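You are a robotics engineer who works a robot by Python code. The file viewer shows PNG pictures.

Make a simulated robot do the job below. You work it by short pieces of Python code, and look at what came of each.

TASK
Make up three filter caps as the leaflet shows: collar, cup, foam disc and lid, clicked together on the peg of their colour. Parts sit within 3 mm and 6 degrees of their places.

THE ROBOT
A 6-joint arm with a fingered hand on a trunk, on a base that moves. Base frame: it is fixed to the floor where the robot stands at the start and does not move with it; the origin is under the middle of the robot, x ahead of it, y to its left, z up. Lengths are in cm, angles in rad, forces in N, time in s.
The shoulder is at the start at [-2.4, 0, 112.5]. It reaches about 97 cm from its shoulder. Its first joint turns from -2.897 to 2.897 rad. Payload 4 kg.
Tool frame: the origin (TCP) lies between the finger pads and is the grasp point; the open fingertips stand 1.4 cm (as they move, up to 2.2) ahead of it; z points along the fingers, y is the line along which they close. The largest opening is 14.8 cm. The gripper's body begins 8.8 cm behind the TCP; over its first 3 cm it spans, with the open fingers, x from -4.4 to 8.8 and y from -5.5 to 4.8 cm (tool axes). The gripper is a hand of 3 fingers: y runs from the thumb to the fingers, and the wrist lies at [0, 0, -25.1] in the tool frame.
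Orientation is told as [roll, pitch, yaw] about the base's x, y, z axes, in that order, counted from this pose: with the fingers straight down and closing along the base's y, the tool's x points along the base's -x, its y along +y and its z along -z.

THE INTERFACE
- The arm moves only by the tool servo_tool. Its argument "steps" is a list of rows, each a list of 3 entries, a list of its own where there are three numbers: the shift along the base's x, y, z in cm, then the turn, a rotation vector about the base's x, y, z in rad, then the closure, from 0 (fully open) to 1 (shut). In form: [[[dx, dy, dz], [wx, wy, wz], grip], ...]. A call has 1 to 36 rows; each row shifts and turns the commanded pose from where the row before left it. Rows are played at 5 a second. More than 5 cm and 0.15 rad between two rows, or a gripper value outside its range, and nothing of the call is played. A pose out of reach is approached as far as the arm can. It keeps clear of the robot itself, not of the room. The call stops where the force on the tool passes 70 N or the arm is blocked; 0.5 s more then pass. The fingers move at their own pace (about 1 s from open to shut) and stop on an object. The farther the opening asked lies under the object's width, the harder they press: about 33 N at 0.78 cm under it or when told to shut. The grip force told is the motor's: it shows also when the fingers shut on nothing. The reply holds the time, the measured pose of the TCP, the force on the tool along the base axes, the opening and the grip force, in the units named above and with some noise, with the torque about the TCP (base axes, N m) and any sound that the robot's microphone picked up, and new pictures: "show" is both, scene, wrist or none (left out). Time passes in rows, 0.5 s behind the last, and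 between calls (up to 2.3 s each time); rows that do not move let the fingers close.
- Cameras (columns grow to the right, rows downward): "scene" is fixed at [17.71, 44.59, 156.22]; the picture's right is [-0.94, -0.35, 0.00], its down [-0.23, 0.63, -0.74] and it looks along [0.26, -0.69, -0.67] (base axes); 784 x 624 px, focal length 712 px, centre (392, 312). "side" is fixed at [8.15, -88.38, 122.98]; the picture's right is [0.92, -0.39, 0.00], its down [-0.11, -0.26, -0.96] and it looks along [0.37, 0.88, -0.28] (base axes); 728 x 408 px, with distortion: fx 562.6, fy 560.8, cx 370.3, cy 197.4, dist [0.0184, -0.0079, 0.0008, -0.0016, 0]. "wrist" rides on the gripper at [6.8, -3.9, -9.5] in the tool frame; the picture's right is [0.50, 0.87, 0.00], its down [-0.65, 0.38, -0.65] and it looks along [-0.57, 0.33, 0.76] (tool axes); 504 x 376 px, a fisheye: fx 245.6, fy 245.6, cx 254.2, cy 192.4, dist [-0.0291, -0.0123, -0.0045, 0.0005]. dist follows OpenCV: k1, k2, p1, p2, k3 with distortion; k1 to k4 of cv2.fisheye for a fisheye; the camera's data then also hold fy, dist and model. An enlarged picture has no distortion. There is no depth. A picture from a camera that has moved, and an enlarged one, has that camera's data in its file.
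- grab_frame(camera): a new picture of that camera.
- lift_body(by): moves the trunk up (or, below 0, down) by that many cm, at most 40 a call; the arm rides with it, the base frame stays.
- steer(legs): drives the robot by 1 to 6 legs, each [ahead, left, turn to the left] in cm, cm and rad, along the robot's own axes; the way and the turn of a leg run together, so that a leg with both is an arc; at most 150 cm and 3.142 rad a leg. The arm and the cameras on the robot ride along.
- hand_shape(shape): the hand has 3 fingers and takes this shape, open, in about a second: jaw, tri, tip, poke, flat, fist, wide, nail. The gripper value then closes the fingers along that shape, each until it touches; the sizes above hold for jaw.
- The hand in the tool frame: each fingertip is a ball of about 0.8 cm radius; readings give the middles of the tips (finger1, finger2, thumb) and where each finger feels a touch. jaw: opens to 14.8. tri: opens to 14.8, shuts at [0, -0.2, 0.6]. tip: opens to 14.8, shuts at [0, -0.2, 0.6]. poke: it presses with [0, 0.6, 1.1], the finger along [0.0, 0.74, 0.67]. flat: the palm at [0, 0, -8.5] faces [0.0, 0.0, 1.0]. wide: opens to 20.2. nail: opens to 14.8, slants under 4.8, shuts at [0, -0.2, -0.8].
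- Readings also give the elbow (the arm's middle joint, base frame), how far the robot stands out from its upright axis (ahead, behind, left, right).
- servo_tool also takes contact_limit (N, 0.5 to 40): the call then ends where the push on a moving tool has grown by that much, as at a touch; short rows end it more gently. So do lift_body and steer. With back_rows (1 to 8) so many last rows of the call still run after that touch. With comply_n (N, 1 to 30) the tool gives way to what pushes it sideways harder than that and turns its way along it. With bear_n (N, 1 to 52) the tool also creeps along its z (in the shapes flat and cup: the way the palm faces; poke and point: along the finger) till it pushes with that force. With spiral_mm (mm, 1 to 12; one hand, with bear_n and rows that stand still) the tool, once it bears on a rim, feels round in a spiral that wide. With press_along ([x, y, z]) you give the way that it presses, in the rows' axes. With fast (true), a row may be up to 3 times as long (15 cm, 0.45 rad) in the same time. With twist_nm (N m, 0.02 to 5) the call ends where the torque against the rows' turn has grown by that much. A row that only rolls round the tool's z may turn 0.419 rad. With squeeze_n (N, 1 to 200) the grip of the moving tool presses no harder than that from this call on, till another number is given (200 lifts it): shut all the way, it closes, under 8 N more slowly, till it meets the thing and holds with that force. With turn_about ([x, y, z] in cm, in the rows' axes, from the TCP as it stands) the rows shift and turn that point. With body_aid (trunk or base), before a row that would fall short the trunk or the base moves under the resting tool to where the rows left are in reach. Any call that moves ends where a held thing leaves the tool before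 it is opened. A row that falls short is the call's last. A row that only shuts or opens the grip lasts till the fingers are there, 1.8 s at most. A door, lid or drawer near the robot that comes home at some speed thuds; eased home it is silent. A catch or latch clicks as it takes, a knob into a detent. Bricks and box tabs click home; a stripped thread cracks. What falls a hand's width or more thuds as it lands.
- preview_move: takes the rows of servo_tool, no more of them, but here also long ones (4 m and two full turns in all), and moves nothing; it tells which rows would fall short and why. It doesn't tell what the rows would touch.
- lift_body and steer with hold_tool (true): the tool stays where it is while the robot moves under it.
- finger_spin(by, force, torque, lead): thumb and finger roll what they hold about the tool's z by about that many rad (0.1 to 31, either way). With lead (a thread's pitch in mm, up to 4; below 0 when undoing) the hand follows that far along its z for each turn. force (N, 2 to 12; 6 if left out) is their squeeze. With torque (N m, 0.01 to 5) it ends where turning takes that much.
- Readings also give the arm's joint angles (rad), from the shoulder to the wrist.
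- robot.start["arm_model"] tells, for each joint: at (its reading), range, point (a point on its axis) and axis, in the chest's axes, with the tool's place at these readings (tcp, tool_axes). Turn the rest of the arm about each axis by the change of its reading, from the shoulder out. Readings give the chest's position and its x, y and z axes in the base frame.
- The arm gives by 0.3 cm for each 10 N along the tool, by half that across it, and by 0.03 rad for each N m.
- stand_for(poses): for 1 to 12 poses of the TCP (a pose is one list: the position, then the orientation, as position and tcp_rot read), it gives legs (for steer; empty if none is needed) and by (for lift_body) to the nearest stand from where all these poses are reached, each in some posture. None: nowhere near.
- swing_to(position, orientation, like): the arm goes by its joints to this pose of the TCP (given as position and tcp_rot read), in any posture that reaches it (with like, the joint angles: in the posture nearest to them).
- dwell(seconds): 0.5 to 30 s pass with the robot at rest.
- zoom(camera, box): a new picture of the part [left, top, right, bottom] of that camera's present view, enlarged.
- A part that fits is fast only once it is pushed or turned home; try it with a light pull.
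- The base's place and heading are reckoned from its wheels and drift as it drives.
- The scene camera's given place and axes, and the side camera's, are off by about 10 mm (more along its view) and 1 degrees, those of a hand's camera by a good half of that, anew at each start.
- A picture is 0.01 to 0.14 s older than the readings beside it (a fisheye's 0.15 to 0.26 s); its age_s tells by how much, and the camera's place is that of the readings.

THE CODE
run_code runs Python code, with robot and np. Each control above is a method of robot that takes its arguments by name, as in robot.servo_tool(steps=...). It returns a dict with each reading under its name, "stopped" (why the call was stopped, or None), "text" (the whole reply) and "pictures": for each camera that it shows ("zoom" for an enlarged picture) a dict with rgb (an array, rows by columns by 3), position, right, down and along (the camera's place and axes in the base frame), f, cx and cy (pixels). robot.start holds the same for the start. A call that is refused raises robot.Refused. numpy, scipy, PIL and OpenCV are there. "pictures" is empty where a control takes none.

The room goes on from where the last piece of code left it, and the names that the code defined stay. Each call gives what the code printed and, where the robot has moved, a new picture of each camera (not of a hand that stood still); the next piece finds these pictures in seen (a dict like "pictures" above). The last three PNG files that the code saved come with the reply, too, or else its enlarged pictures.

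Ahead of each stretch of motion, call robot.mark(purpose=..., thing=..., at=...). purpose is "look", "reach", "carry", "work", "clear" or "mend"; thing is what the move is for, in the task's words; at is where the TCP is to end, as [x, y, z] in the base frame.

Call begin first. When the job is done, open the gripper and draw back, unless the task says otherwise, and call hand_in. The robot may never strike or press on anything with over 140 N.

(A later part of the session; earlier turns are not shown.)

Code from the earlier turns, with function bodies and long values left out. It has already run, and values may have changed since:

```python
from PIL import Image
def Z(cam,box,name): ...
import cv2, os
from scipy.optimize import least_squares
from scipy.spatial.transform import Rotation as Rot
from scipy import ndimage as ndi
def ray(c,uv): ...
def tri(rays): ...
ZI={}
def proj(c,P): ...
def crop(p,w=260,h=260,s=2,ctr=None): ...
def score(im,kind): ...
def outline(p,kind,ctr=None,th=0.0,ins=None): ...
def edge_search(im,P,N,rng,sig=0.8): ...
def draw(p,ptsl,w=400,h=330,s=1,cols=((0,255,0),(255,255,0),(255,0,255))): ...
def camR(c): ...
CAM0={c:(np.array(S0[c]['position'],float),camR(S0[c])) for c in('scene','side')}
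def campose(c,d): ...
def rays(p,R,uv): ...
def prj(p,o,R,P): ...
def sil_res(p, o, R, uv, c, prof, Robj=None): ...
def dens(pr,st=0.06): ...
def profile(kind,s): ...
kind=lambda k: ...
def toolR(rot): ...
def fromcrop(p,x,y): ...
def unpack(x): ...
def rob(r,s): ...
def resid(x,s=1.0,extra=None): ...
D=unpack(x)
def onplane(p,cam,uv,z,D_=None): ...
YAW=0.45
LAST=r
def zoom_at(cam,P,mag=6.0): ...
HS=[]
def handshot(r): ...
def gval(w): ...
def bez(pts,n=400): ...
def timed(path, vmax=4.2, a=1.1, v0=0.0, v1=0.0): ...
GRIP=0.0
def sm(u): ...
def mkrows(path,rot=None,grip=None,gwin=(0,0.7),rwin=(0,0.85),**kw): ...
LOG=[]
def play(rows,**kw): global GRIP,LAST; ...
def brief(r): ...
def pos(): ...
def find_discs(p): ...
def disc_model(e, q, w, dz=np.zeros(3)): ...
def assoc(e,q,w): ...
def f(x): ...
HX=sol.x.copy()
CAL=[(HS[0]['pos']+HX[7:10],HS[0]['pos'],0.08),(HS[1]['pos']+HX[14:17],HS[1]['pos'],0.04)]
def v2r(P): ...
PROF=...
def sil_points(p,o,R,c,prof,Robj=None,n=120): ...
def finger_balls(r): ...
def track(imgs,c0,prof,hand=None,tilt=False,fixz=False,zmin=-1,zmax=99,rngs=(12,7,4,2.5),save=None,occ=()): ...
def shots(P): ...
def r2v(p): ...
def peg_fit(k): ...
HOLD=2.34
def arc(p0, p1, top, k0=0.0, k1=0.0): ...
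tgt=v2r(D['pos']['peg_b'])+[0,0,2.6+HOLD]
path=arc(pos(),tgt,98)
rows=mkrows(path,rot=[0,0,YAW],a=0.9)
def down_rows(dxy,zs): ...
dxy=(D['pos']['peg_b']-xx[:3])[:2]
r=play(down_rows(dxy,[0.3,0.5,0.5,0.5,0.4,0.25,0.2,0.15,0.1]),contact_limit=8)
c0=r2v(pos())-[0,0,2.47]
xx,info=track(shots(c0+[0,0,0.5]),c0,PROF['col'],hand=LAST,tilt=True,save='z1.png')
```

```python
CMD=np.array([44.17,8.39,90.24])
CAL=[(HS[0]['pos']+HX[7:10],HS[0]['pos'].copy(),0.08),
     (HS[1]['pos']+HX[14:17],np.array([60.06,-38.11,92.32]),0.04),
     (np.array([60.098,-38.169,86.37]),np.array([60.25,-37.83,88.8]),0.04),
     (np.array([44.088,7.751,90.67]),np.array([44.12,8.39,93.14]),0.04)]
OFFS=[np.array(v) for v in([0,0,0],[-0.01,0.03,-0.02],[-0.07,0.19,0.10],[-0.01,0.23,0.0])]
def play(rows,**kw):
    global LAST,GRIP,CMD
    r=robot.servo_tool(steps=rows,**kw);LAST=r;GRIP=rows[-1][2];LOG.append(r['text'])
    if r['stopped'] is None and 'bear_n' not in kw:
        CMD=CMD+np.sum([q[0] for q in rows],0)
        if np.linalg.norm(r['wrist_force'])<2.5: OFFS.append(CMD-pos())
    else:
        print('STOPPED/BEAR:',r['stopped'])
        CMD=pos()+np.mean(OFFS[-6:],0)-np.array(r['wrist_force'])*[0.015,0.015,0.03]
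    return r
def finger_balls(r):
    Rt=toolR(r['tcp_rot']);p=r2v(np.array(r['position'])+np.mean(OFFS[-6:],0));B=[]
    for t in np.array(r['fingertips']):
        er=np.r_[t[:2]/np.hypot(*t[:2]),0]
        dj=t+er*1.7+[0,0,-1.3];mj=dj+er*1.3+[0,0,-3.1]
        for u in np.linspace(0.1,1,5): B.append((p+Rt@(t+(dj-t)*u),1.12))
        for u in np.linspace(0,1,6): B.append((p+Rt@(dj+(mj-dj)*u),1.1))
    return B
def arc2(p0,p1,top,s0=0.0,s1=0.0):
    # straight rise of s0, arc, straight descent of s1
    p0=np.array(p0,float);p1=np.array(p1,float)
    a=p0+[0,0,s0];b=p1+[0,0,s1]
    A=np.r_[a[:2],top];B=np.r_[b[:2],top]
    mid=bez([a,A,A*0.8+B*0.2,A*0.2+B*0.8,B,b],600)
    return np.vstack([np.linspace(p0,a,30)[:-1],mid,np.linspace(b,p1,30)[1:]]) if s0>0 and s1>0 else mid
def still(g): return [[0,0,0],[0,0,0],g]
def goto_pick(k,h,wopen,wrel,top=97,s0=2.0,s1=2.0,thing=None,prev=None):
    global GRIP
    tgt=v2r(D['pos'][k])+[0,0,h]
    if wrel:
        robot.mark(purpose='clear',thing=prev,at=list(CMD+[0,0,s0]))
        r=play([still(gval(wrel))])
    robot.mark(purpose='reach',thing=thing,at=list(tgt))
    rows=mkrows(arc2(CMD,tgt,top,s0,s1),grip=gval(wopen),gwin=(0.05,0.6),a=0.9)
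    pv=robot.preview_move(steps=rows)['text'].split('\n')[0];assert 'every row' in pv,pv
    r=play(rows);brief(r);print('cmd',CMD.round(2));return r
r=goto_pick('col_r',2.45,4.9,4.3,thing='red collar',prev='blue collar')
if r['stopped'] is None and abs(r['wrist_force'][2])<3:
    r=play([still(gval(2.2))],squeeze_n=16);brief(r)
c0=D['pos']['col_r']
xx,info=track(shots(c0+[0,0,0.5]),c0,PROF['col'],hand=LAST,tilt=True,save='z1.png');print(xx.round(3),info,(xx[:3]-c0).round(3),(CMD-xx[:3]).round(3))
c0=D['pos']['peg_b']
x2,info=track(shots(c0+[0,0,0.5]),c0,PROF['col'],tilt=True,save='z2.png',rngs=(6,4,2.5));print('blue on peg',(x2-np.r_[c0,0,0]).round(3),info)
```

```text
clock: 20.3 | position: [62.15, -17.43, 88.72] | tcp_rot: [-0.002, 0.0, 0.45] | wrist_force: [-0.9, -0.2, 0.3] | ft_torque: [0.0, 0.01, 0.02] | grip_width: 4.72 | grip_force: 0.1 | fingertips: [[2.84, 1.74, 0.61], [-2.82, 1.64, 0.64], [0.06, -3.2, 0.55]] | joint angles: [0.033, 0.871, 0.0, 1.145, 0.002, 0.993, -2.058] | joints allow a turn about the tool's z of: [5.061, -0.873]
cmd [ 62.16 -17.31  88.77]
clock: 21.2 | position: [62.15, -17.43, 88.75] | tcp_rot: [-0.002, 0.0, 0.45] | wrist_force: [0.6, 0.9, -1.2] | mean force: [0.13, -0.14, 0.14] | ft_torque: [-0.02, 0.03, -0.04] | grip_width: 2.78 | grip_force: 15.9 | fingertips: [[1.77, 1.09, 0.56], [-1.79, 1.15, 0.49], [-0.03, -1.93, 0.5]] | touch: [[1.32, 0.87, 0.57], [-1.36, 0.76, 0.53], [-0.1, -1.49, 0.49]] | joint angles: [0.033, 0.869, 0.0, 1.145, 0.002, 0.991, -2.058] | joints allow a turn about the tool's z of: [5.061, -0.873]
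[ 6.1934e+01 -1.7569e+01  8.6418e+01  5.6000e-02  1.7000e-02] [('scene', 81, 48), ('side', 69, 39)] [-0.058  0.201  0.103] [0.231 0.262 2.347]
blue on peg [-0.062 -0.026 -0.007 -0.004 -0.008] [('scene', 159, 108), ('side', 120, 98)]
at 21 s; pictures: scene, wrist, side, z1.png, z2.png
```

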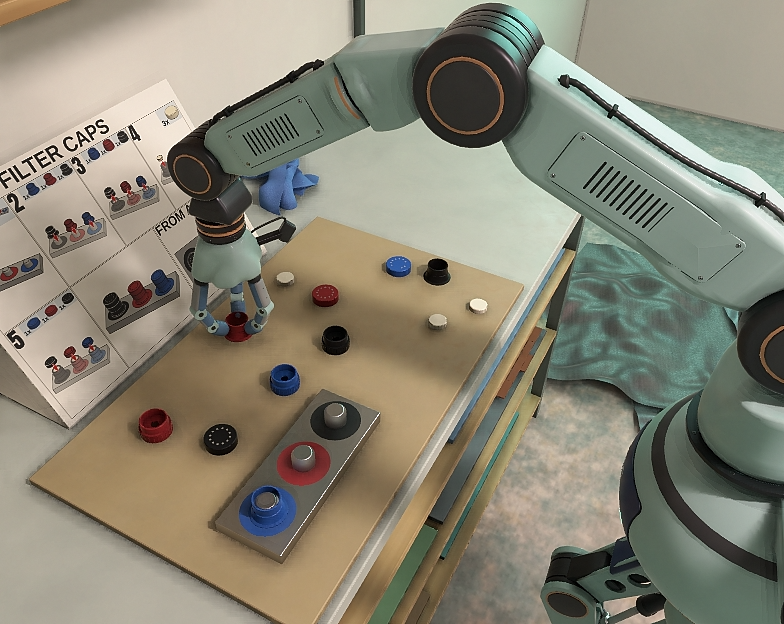

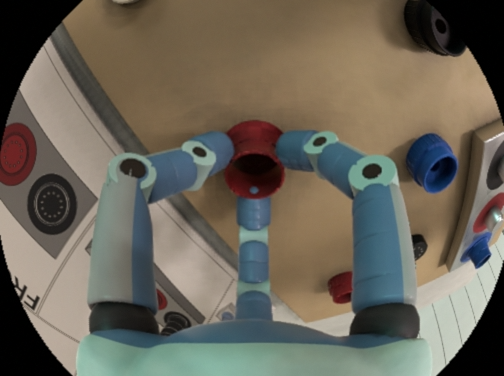

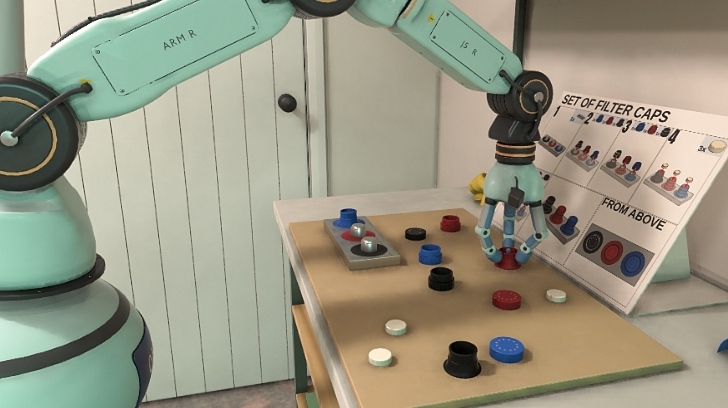

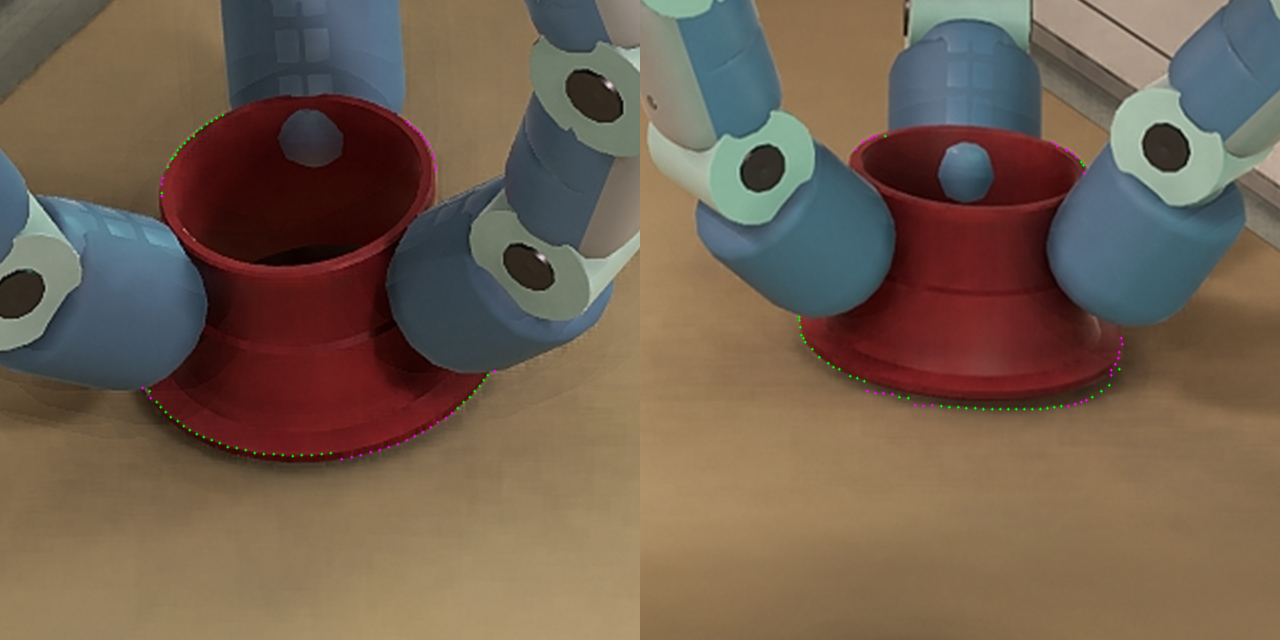

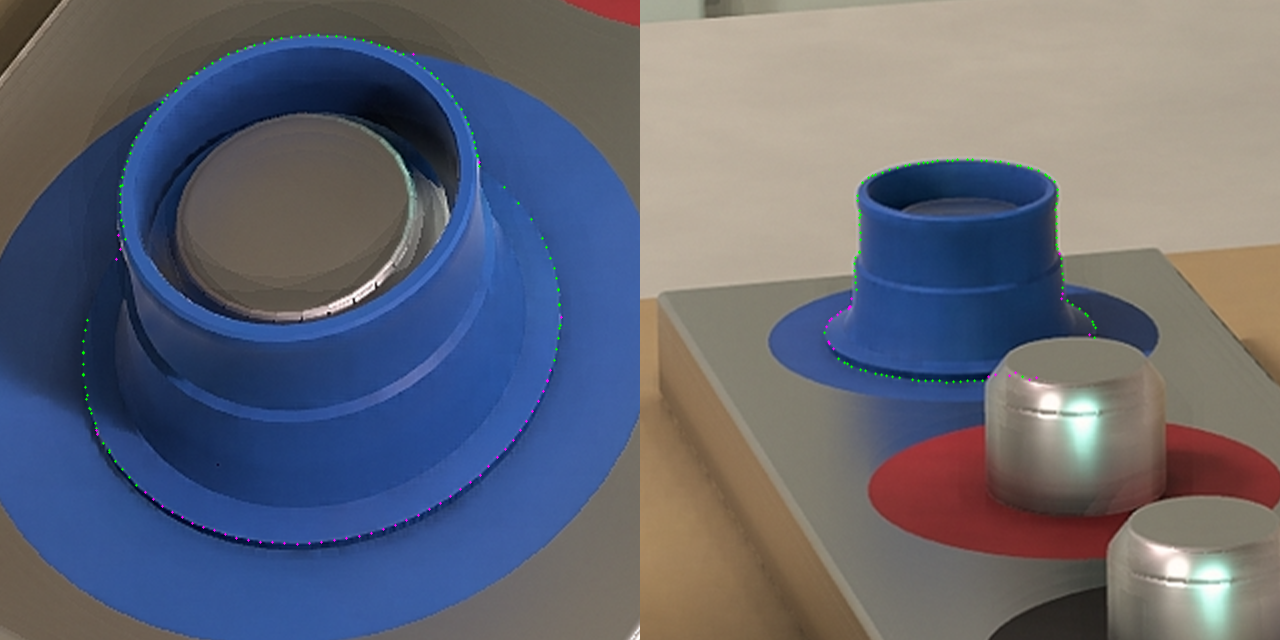

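```python
def feat(im,col):
    f=cv2.GaussianBlur(im.astype(np.float32),(0,0),0.8)+6
    R,G,B=f[...,0],f[...,1],f[...,2]
    if col=='r': return 200*(R-G)/(R+G)
    if col=='b': return 150*(B-R)/(B+R)
    if col=='k': return -60*np.log(R+G+B)
    if col=='w': return 0.5*(B+G)
def edge_search2(F,P,N,rng):
    ts=np.arange(-rng-0.5,rng+0.51,0.25)
    v=ndi.map_coordinates(F,[P[:,None,1]+N[:,None,1]*ts,P[:,None,0]+N[:,None,0]*ts],order=3,mode='nearest')
    g=-(v[:,4:]-v[:,:-4]);i=g.argmax(1)
    return P+N*ts[2:-2][i][:,None],g.max(1)
def track(imgs,c0,prof,hand=None,tilt=False,fixz=False,zmin=-1,zmax=99,rngs=(14,9,6,4,2.5,2.5),save=None,occ=(),col=None,t0=(0,0)):
    c0=np.array(c0,float);x=np.r_[c0,t0]
    B=(finger_balls(hand) if hand is not None else [])+list(occ)
    RO=lambda x:Rot.from_rotvec([x[3],x[4],0]).as_matrix()
    FF={cam:feat(p['rgb'],col) for cam,p in imgs} if col else None
    for it,rng in enumerate(rngs):
        data=[]
        for cam,p in imgs:
            o,R=campose(cam,D[cam])
            uv,g,P=sil_points(p,o,R,x[:3],prof,RO(x))
            H,W=p['rgb'].shape[:2]
            zz=(P-x[:3])@RO(x)[:,2]
            ok=(uv[:,0]>5)&(uv[:,0]<W-5)&(uv[:,1]>5)&(uv[:,1]<H-5)&(zz>=zmin)&(zz<=zmax)
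            for b,rad in B:
                db=(b-o)@R[:,2]
                ok&=~((np.linalg.norm(uv-prj(p,o,R,b),axis=1)<rad*p['f']/db)&(db-1.0<(P-o)@R[:,2]))
            if ok.sum()<3: continue
            if col and rng>3: q,s=edge_search2(FF[cam],uv[ok],g[ok],rng);good=s>2.5
            else: q,s=edge_search(p['rgb'],uv[ok],g[ok],rng);good=s>4
            data.append((p,o,R,q[good],cam))
        def f(y):
            out=[rob(sil_res(p,o,R,q,y[:3],prof,RO(y)),max(0.6,rng/5)) for p,o,R,q,_ in data]
            out.append(y[3:]/(0.05 if tilt else 1e-4));out.append([(y[2]-c0[2])/(1e-4 if fixz else 0.3)]);out.append((y[:2]-c0[:2])/0.5)
            return np.concatenate(out)
        x=least_squares(f,x,x_scale=[1,1,1,.3,.3]).x
    info=[(cam,len(q),int((np.abs(sil_res(p,o,R,q,x[:3],prof,RO(x)))<0.8).sum())) for p,o,R,q,cam in data]
    if save:
        t=[]
        for p,o,R,q,cam in data:
            im=cv2.resize(p['rgb'],None,fx=2,fy=2,interpolation=cv2.INTER_CUBIC)
            im=(255*(im/255.)**0.7).astype(np.uint8)
            rs=np.abs(sil_res(p,o,R,q,x[:3],prof,RO(x)))
            for u,a in zip(q,rs): cv2.circle(im,(int(round(2*u[0]+.5)),int(round(2*u[1]+.5))),1,(0,255,0) if a<0.8 else (255,0,255),-1)
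            ctr=prj(p,o,R,x[:3]+[0,0,0.3])[0]*2
            t.append(crop({'rgb':im},560,560,1,ctr))
        Image.fromarray(np.hstack(t)).save(save)
    return x,info
np.set_printoptions(suppress=True,precision=3)
c0=D['pos']['col_r']
xx,info=track(shots(c0+[0,0,0.5]),c0,PROF['col'],hand=LAST,tilt=True,save='z1.png',col='r');print(xx,info,(xx[:3]-c0),(CMD-xx[:3]))
```

```text
[ 61.934 -17.578  86.467  -0.018  -0.005] [('scene', 91, 74), ('side', 75, 49)] [-0.058  0.192  0.151] [0.231 0.271 2.299]
at 21 s; pictures: z1.png
```

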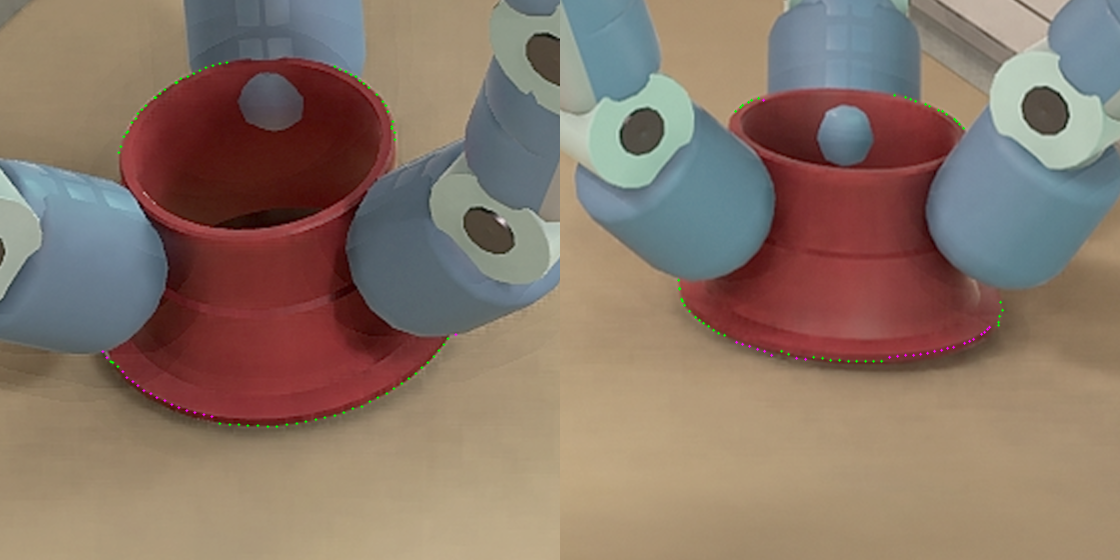

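```python
def carry(dest,hover,hold,kindk,col,thing,top=97.5,s0=1.0,s1=1.0,shift=(0,0),**tk):
    # dest: vision-frame place of the part's base centre; hold: TCP height over the part's base
    tgt=v2r(dest)+[shift[0],shift[1],hover+hold]
    robot.mark(purpose='carry',thing=thing,at=list(tgt-[0,0,hover]))
    rows=mkrows(arc2(CMD,tgt,top,s0,s1),a=0.9)
    pv=robot.preview_move(steps=rows)['text'].split('\n')[0];assert 'every row' in pv,pv
    r=play(rows);brief(r)
    c0=np.array(dest)+[0,0,hover]
    xx,info=track(shots(c0+[0,0,0.5]),c0,PROF[kindk],hand=LAST,tilt=True,save='z1.png',col=col,**tk)
    print('part',xx,info,'off',(xx[:3]-dest),'cmd-part',CMD-xx[:3]);return xx
CAL.append((xx[:3]+[0,0,0],CMD+[0,0.08,0],0.06))
xx=carry(D['pos']['peg_r'],2.6,2.32,'col','r','red collar',shift=(0.03,-0.1))
```

```text
clock: 24.5 | position: [43.17, 1.0, 92.99] | tcp_rot: [-0.002, 0.002, 0.45] | wrist_force: [-0.4, 0.1, -0.2] | ft_torque: [0.02, 0.02, 0.03] | grip_width: 2.77 | grip_force: 15.6 | fingertips: [[1.81, 0.98, 0.64], [-1.79, 1.15, 0.49], [-0.03, -1.93, 0.5]] | touch: [[1.41, 0.78, 0.6], [-1.44, 0.81, 0.54], [0.11, -1.44, 0.49]] | joint angles: [-0.347, 0.443, 0.0, 1.876, -0.075, 0.698, -1.621] | joints allow a turn about the tool's z of: [4.538, -1.396]
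part [43.159  0.61  90.589  0.003 -0.005] [('scene', 78, 54), ('side', 78, 54)] off [-0.049 -0.043  2.478] cmd-part [0.117 0.504 2.442]
at 25 s; pictures: scene, wrist, side, z1.png
```

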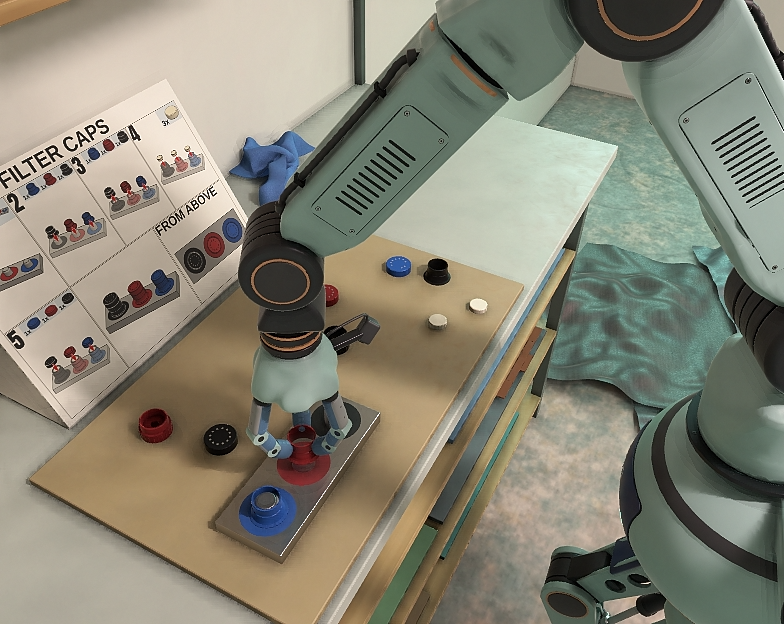

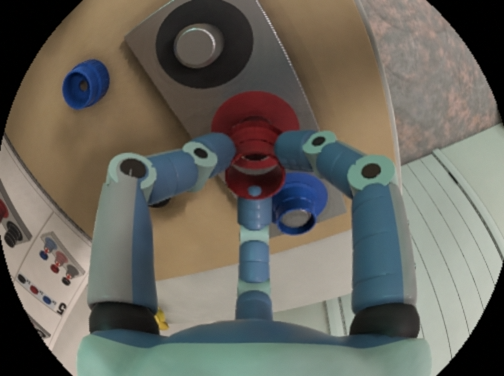

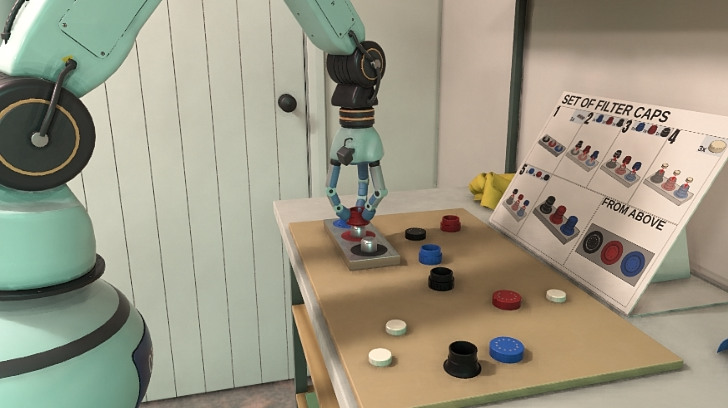

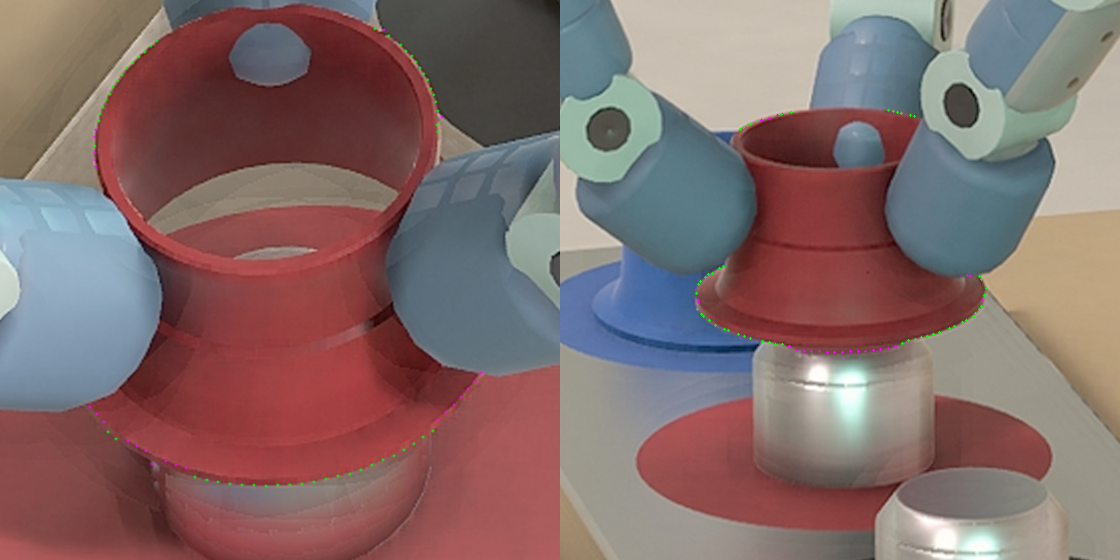

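```python
CAL.append((xx[:3].copy(),CMD+[-0.04,0.08,0],0.06))
def lower(dxy,dz,lim=8,slow=0.6):
    P,u=timed(np.linspace([0,0,0],[0,0,-dz],50),vmax=0.5,a=0.3,v0=0.2,v1=0.08)
    rows=[[(P[i+1]-P[i]).tolist(),[0,0,0],GRIP] for i in range(len(P)-1)]
    rows[0][0][0]=float(dxy[0]);rows[0][0][1]=float(dxy[1])
    r=play(rows,contact_limit=lim);brief(r);return r
r=lower((D['pos']['peg_r']-xx[:3])[:2],xx[2]-D['zp']+0.12)
c0=D['pos']['peg_r']
x2,info=track(shots(c0+[0,0,0.5]),c0,PROF['col'],hand=LAST,tilt=True,rngs=(10,6,4,2.5));print('red on peg',(x2-np.r_[c0,0,0]),info)
assert r['stopped'] is None and x2[2]-c0[2]<0.1
def goto_pick(k,h,wopen,wrel,top=97,s0=2.0,s1=2.0,thing=None,prev=None,dyaw=0.0,shift=(0,0),gwin=(0.05,0.6)):
    tgt=v2r(D['pos'][k])+[shift[0],shift[1],h]
    if wrel:
        robot.mark(purpose='clear',thing=prev,at=list(CMD+[0,0,s0]))
        r=play([still(gval(wrel))])
    robot.mark(purpose='reach',thing=thing,at=list(tgt))
    rows=mkrows(arc2(CMD,tgt,top,s0,s1),grip=gval(wopen),gwin=gwin,a=0.9)
    addturn(rows,[0,0,dyaw])
    pv=robot.preview_move(steps=rows)['text'].split('\n')[0];assert 'every row' in pv,pv
    r=play(rows);brief(r);print('cmd',CMD.round(2));return r
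def addturn(rows,w):
    wt=np.array([np.hypot(*q[0][:2]) for q in rows]);wt/=wt.sum()
    for q,a in zip(rows,wt): q[1]=(np.array(q[1])+np.array(w)*a).tolist()
r=goto_pick('col_k',2.45,4.9,4.2,thing='black collar',prev='red collar',dyaw=-0.055,shift=(0,-0.05));YAW=0.395
if r['stopped'] is None and abs(r['wrist_force'][2])<3:
    r=play([still(gval(2.2))],squeeze_n=16);brief(r)
c0=D['pos']['col_k']
xx,info=track(shots(c0+[0,0,0.5]),c0,PROF['col'],hand=LAST,tilt=True,save='z1.png',col='k');print(xx,info,(xx[:3]-c0),(CMD-xx[:3]))
c0=D['pos']['peg_r']
x2,info=track(shots(c0+[0,0,0.5]),c0,PROF['col'],tilt=True,save='z2.png',rngs=(6,4,2.5));print('red on peg',(x2-np.r_[c0,0,0]),info)
```

```text
clock: 26.4 | position: [43.41, 1.08, 90.37] | tcp_rot: [-0.002, 0.0, 0.45] | wrist_force: [-0.1, -0.6, 1.1] | ft_torque: [0.01, -0.01, 0.02] | grip_width: 2.77 | grip_force: 16.3 | fingertips: [[1.81, 0.98, 0.64], [-1.79, 1.15, 0.49], [-0.03, -1.93, 0.5]] | touch: [[1.42, 0.83, 0.54], [-1.44, 0.76, 0.59], [0.09, -1.49, 0.44]] | joint angles: [-0.346, 0.494, 0.0, 1.88, -0.08, 0.646, -1.616] | joints allow a turn about the tool's z of: [4.538, -1.396]
red on peg [ 0.059  0.057 -0.002 -0.003 -0.005] [('scene', 85, 67), ('side', 66, 50)]
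clock: 31.3 | position: [39.71, -39.54, 88.46] | tcp_rot: [-0.005, 0.006, 0.396] | wrist_force: [-0.2, -0.3, -0.5] | ft_torque: [0.02, -0.03, 0.0] | grip_width: 4.97 | grip_force: 0.1 | fingertips: [[2.77, 1.58, 0.64], [-2.88, 1.63, 0.55], [-0.04, -3.16, 0.71]] | joint angles: [0.529, 0.543, 0.0, 1.878, 0.106, 0.611, -2.583] | joints allow a turn about the tool's z of: [5.585, -0.349]
cmd [ 39.63 -39.5   88.77]
clock: 32.2 | position: [39.71, -39.55, 88.49] | tcp_rot: [-0.005, 0.006, 0.396] | wrist_force: [0.1, 0.4, 0.9] | mean force: [0.1, 0.07, -0.03] | ft_torque: [-0.02, -0.03, 0.03] | grip_width: 2.95 | grip_force: 16.3 | fingertips: [[1.77, 1.0, 0.51], [-1.77, 0.95, 0.53], [-0.05, -2.08, 0.44]] | touch: [[1.26, 0.82, 0.61], [-1.31, 0.69, 0.6], [0.0, -1.51, 0.48]] | joint angles: [0.529, 0.541, 0.0, 1.878, 0.106, 0.609, -2.581] | joints allow a turn about the tool's z of: [5.585, -0.349]
[ 39.489 -39.668  86.446  -0.003   0.   ] [('scene', 92, 90), ('side', 106, 96)] [-0.094  0.043  0.131] [0.138 0.167 2.319]
red on peg [ 0.067  0.045 -0.001 -0.002 -0.005] [('scene', 162, 102), ('side', 125, 100)]
at 32 s; pictures: scene, wrist, side, z1.png, z2.png
```

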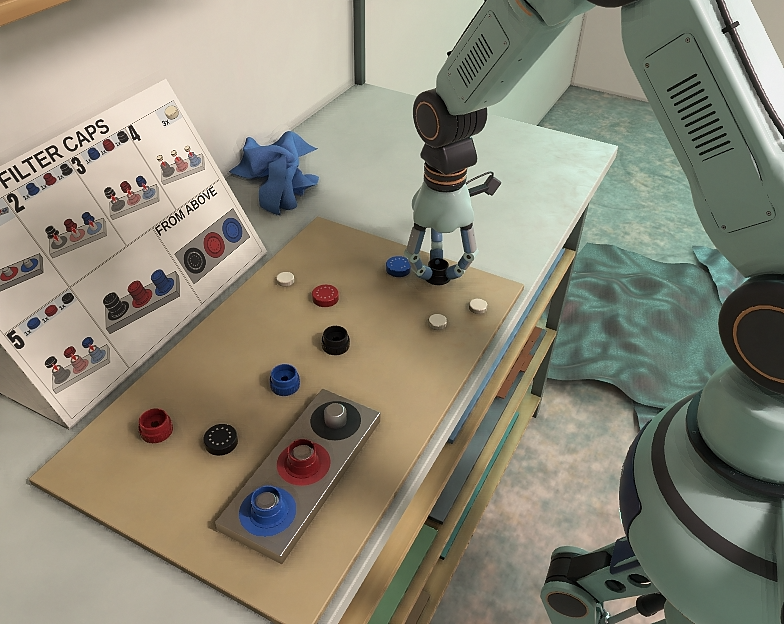

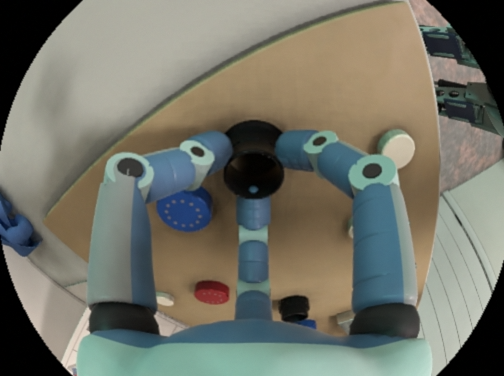

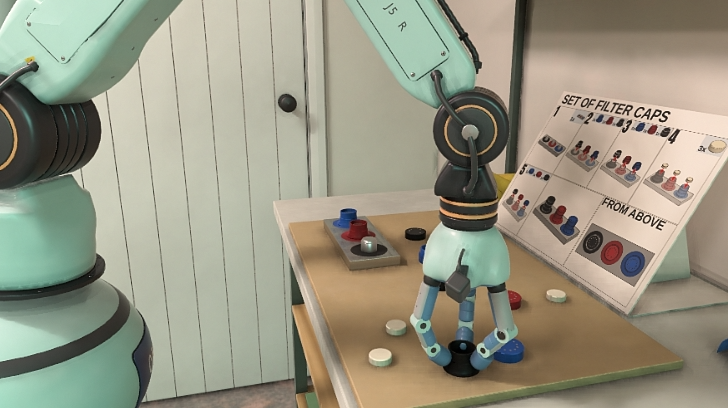

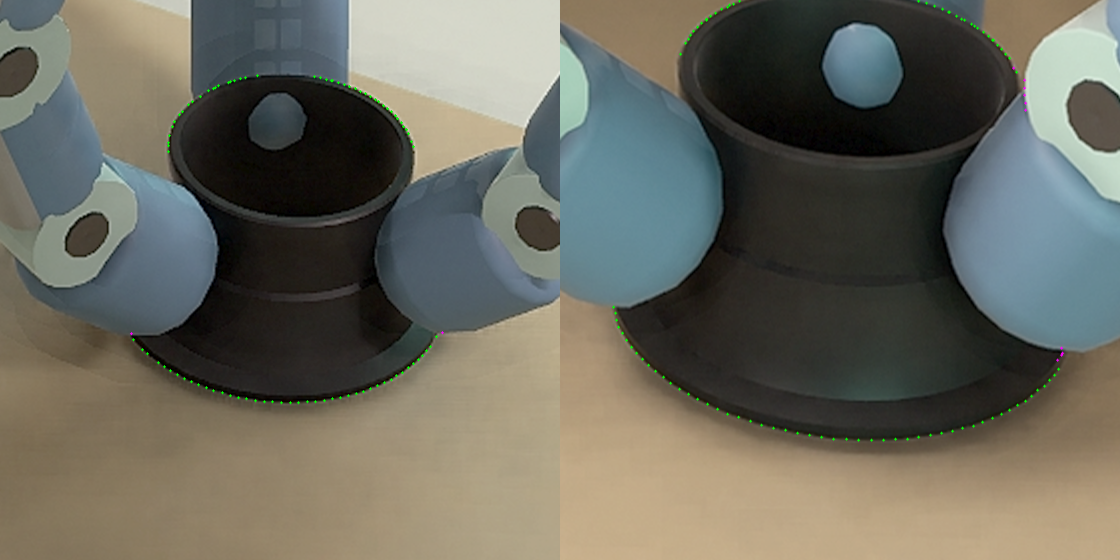

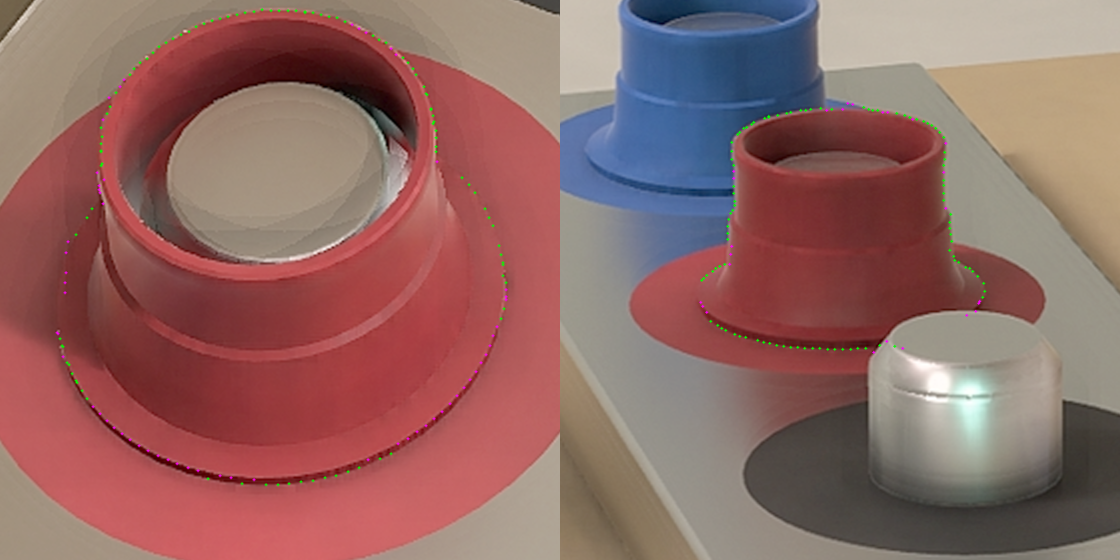

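```python
def handfit(r):
    e=handshot(r);e['pos']=r2v(e['pos'])
    Rt=np.hypot(e['tips'][:2,0],e['tips'][:2,1]).mean();ht=e['tips'][:2,2].mean()
    u=np.clip((3.6-Rt)/1.55,0,1.3)
    q0=np.array([Rt+1.45+0.3*u,ht-1.6+0.35*u,5.9-0.8*u,-4.28+0.1*u])
    w=np.array([0.802,0.904,0.802,0.904])
    obs={k:v for k,v in assoc(e,q0,w).items() if k[1][0]!=2}
    def f(x):
        M=disc_model(e,x[:4],w,x[4:])
        out=[prj(p,*campose(c,D[c]),M[k])[0]-uv for (c,k),(p,uv) in obs.items()]
        out.append([(np.hypot(x[0]-Rt,x[1]-ht)-2.142)/0.03,(np.hypot(x[0]-x[2],x[1]-x[3])-3.405)/0.02]);out.append(x[4:]/0.5)
        return np.concatenate(out)
    s=least_squares(f,np.r_[q0,0,0,0])
    print('handfit',len(obs),'q',s.x[:4],'rms',np.sqrt(np.mean(s.fun**2)).round(2))
    return e['pos']+s.x[4:]
hv=handfit(LAST);print(hv,'cmd-hv',CMD-hv,'read-hv',pos()-hv,'part-hv',xx[:3]-hv)
print(np.array(OFFS))
```

```text
handfit 6 q [ 3.743 -0.757  5.042 -3.906] rms 0.34
[ 39.504 -39.667  88.826] cmd-hv [ 0.124  0.166 -0.061] read-hv [ 0.206  0.117 -0.336] part-hv [-0.014 -0.001 -2.38 ]
[[ 0.     0.     0.   ]
 [-0.01   0.03  -0.02 ]
 [-0.07   0.19   0.1  ]
 [-0.01   0.23   0.   ]
 [ 0.06   0.19  -0.14 ]
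 [ 0.015  0.123  0.045]
 [ 0.015  0.123  0.015]
 [ 0.106  0.113  0.042]
 [-0.085  0.076  0.064]
 [-0.085  0.066  0.094]
 [-0.083  0.039  0.305]
 [-0.083  0.049  0.275]]
at 32 s; pictures: 146_zoom.png, 147_zoom.png, 148_zoom.png
```

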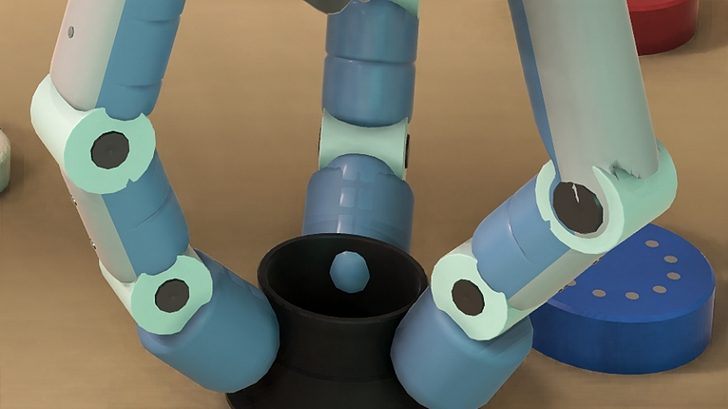

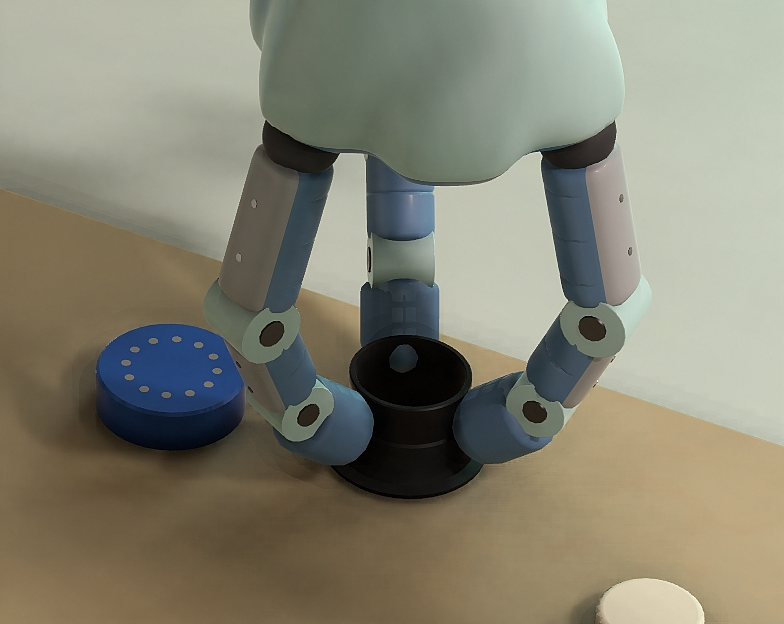

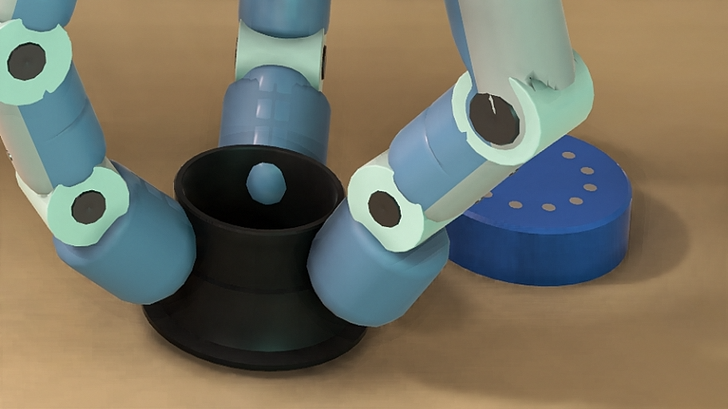

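```python
CAL.append((hv.copy(),CMD.copy(),0.04))
xx=carry(D['pos']['peg_k'],2.6,2.35,'col','k','black collar',top=97)
hv=handfit(LAST);print(hv,'cmd-hv',CMD-hv,'read-hv',pos()-hv,'part-hv',xx[:3]-hv)
```

```text
clock: 35.9 | position: [42.2, -6.05, 92.84] | tcp_rot: [0.002, 0.002, 0.397] | wrist_force: [0.1, -0.1, 0.5] | ft_torque: [-0.02, 0.04, -0.01] | grip_width: 2.94 | grip_force: 16.1 | fingertips: [[1.77, 1.0, 0.51], [-1.77, 0.95, 0.53], [-0.05, -2.08, 0.44]] | touch: [[1.24, 0.88, 0.61], [-1.39, 0.79, 0.47], [-0.03, -1.6, 0.5]] | joint angles: [-0.206, 0.386, 0.0, 1.976, -0.045, 0.653, -1.73] | joints allow a turn about the tool's z of: [4.712, -1.222]
part [42.216 -6.35  90.768 -0.003 -0.002] [('scene', 88, 82), ('side', 74, 65)] off [-0.059  0.096  2.657] cmd-part [0.121 0.396 2.293]
handfit 6 q [ 3.726 -0.78   5.029 -3.928] rms 0.41
[42.223 -6.325 93.133] cmd-hv [ 0.115  0.371 -0.072] read-hv [-0.023  0.275 -0.293] part-hv [-0.007 -0.025 -2.365]
at 36 s; pictures: scene, wrist, side, z1.png
```

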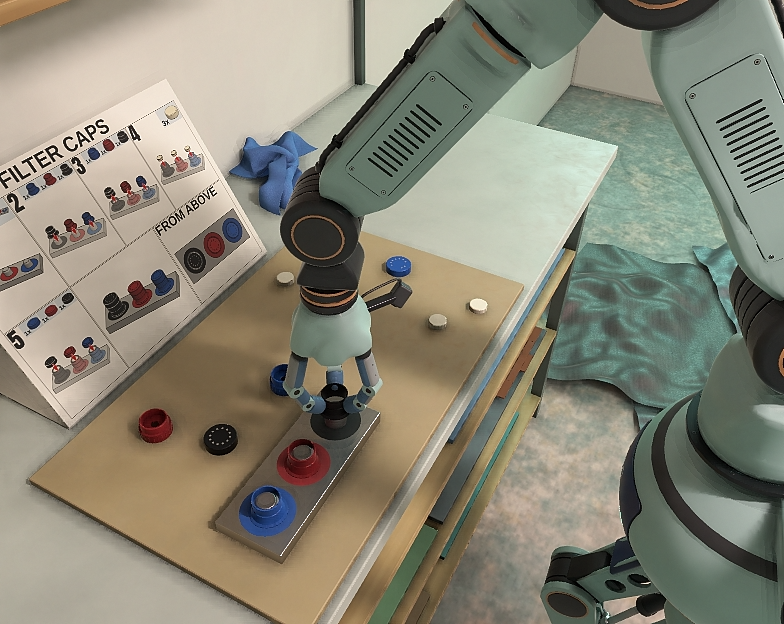

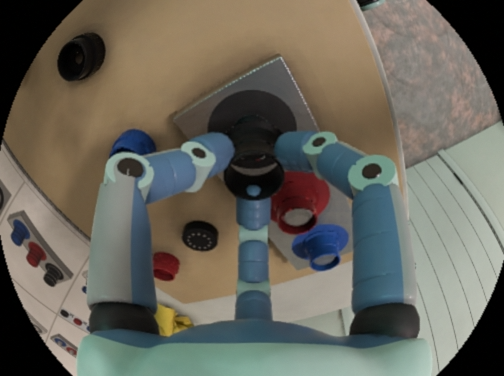

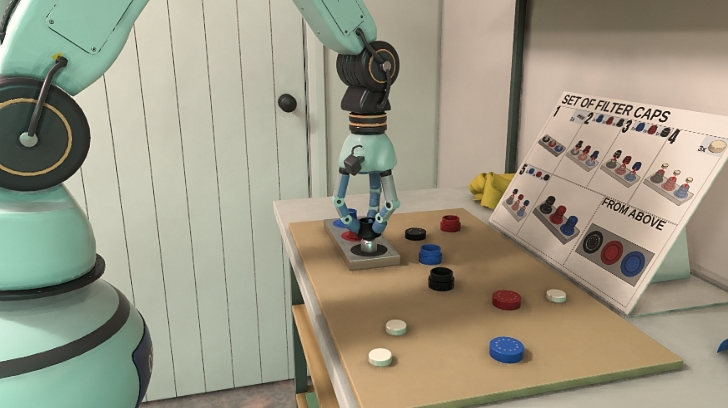

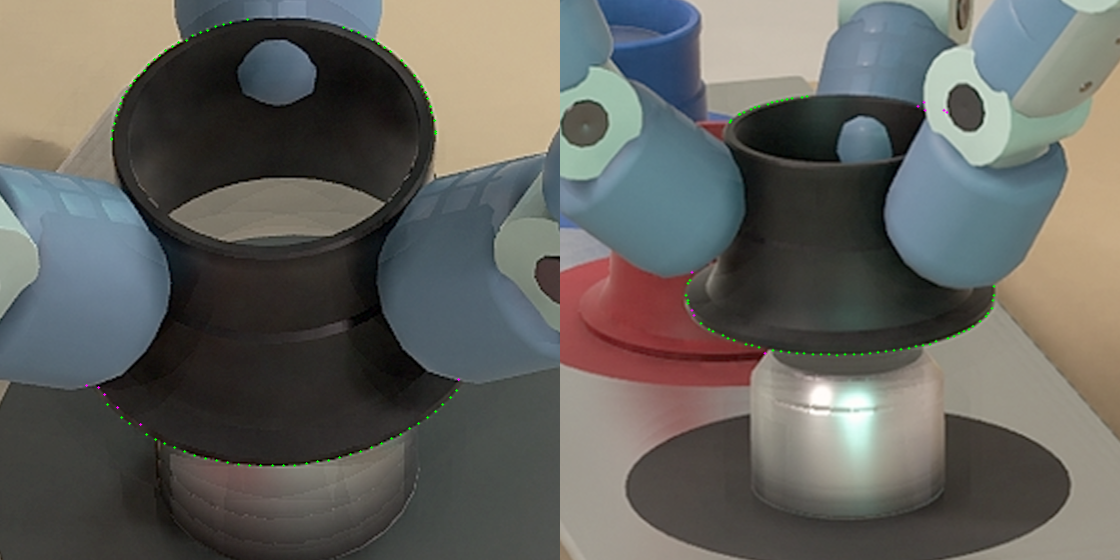

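```python
CAL.append((hv.copy(),CMD.copy(),0.04))
r=lower((D['pos']['peg_k']-xx[:3])[:2]*0.9,xx[2]-D['zp']+0.12)
c0=D['pos']['peg_k']
x2,info=track(shots(c0+[0,0,0.5]),c0,PROF['col'],hand=LAST,tilt=True,rngs=(10,6,4,2.5));print('black on peg',(x2-np.r_[c0,0,0]),info)
assert r['stopped'] is None and x2[2]-c0[2]<0.1
r=goto_pick('cup_b',2.42,4.8,4.2,top=94,s0=2.2,s1=2.0,thing='blue cup',prev='black collar')
if r['stopped'] is None and abs(r['wrist_force'][2])<3:
    r=play([still(gval(2.2))],squeeze_n=25);brief(r)
c0=D['pos']['cup_b']
xx,info=track(shots(c0+[0,0,0.5]),c0,PROF['cup'],hand=LAST,tilt=True,save='z1.png',col='b');print(xx,info,(xx[:3]-c0),(CMD-xx[:3]))
COL={}
for c in'brk':
    c0=D['pos']['peg_'+c]
    x2,info=track(shots(c0+[0,0,0.5]),c0,PROF['col'],tilt=False,save='z2.png',rngs=(6,4,2.5),zmin=0.3);print(c,'on peg',(x2-np.r_[c0,0,0]),info)
    COL[c]=np.r_[x2[:2],D['zp']]
```

```text
clock: 37.7 | position: [42.38, -6.2, 90.34] | tcp_rot: [0.002, 0.002, 0.397] | wrist_force: [0.3, 0.2, 3.3] | ft_torque: [-0.02, 0.01, -0.01] | grip_width: 2.95 | grip_force: 16.6 | fingertips: [[1.77, 1.0, 0.51], [-1.77, 0.95, 0.53], [-0.05, -2.08, 0.44]] | touch: [[1.29, 0.82, 0.59], [-1.43, 0.63, 0.49], [-0.01, -1.64, 0.58]] | joint angles: [-0.199, 0.442, 0.0, 1.981, -0.047, 0.592, -1.733] | joints allow a turn about the tool's z of: [4.712, -1.222]
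black on peg [ 0.039 -0.118 -0.027 -0.022  0.   ] [('scene', 74, 65), ('side', 77, 56)]
clock: 41.1 | position: [51.55, -10.33, 88.35] | tcp_rot: [0.002, 0.004, 0.397] | wrist_force: [0.1, -0.9, 0.2] | ft_torque: [0.03, -0.01, 0.0] | grip_width: 4.78 | grip_force: 0.1 | fingertips: [[2.66, 1.57, 0.6], [-2.88, 1.63, 0.62], [-0.05, -3.18, 0.64]] | joint angles: [-0.089, 0.63, 0.0, 1.658, -0.019, 0.724, -1.868] | joints allow a turn about the tool's z of: [4.887, -1.047]
cmd [ 51.55 -10.46  88.74]
clock: 42.0 | position: [51.47, -10.4, 88.55] | tcp_rot: [0.002, 0.004, 0.397] | wrist_force: [0.4, 1.0, 1.0] | mean force: [0.06, 0.02, 0.79] | ft_torque: [0.01, 0.0, 0.0] | grip_width: 3.19 | grip_force: 4.7 | fingertips: [[2.0, 1.11, 0.59], [-2.06, 1.27, 0.58], [0.01, -2.25, 0.43]] | touch: [[1.55, 0.94, 0.96], [-1.57, 1.13, 0.88], [0.0, -1.7, 0.83]] | joint angles: [-0.089, 0.628, 0.0, 1.66, -0.019, 0.724, -1.868] | joints allow a turn about the tool's z of: [4.887, -1.047]
[ 51.351 -10.563  86.315  -0.001  -0.005] [('scene', 82, 69), ('side', 72, 56)] [-0.05   0.303 -0.001] [0.203 0.106 2.421]
b on peg [-0.075 -0.026 -0.02  -0.    -0.   ] [('scene', 71, 64), ('side', 69, 67)]
r on peg [ 0.058  0.039 -0.006  0.     0.   ] [('scene', 76, 65), ('side', 76, 67)]
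k on peg [ 0.046 -0.09  -0.041 -0.    -0.   ] [('scene', 76, 70), ('side', 84, 51)]
at 42 s; pictures: scene, wrist, side, z1.png, z2.png
```

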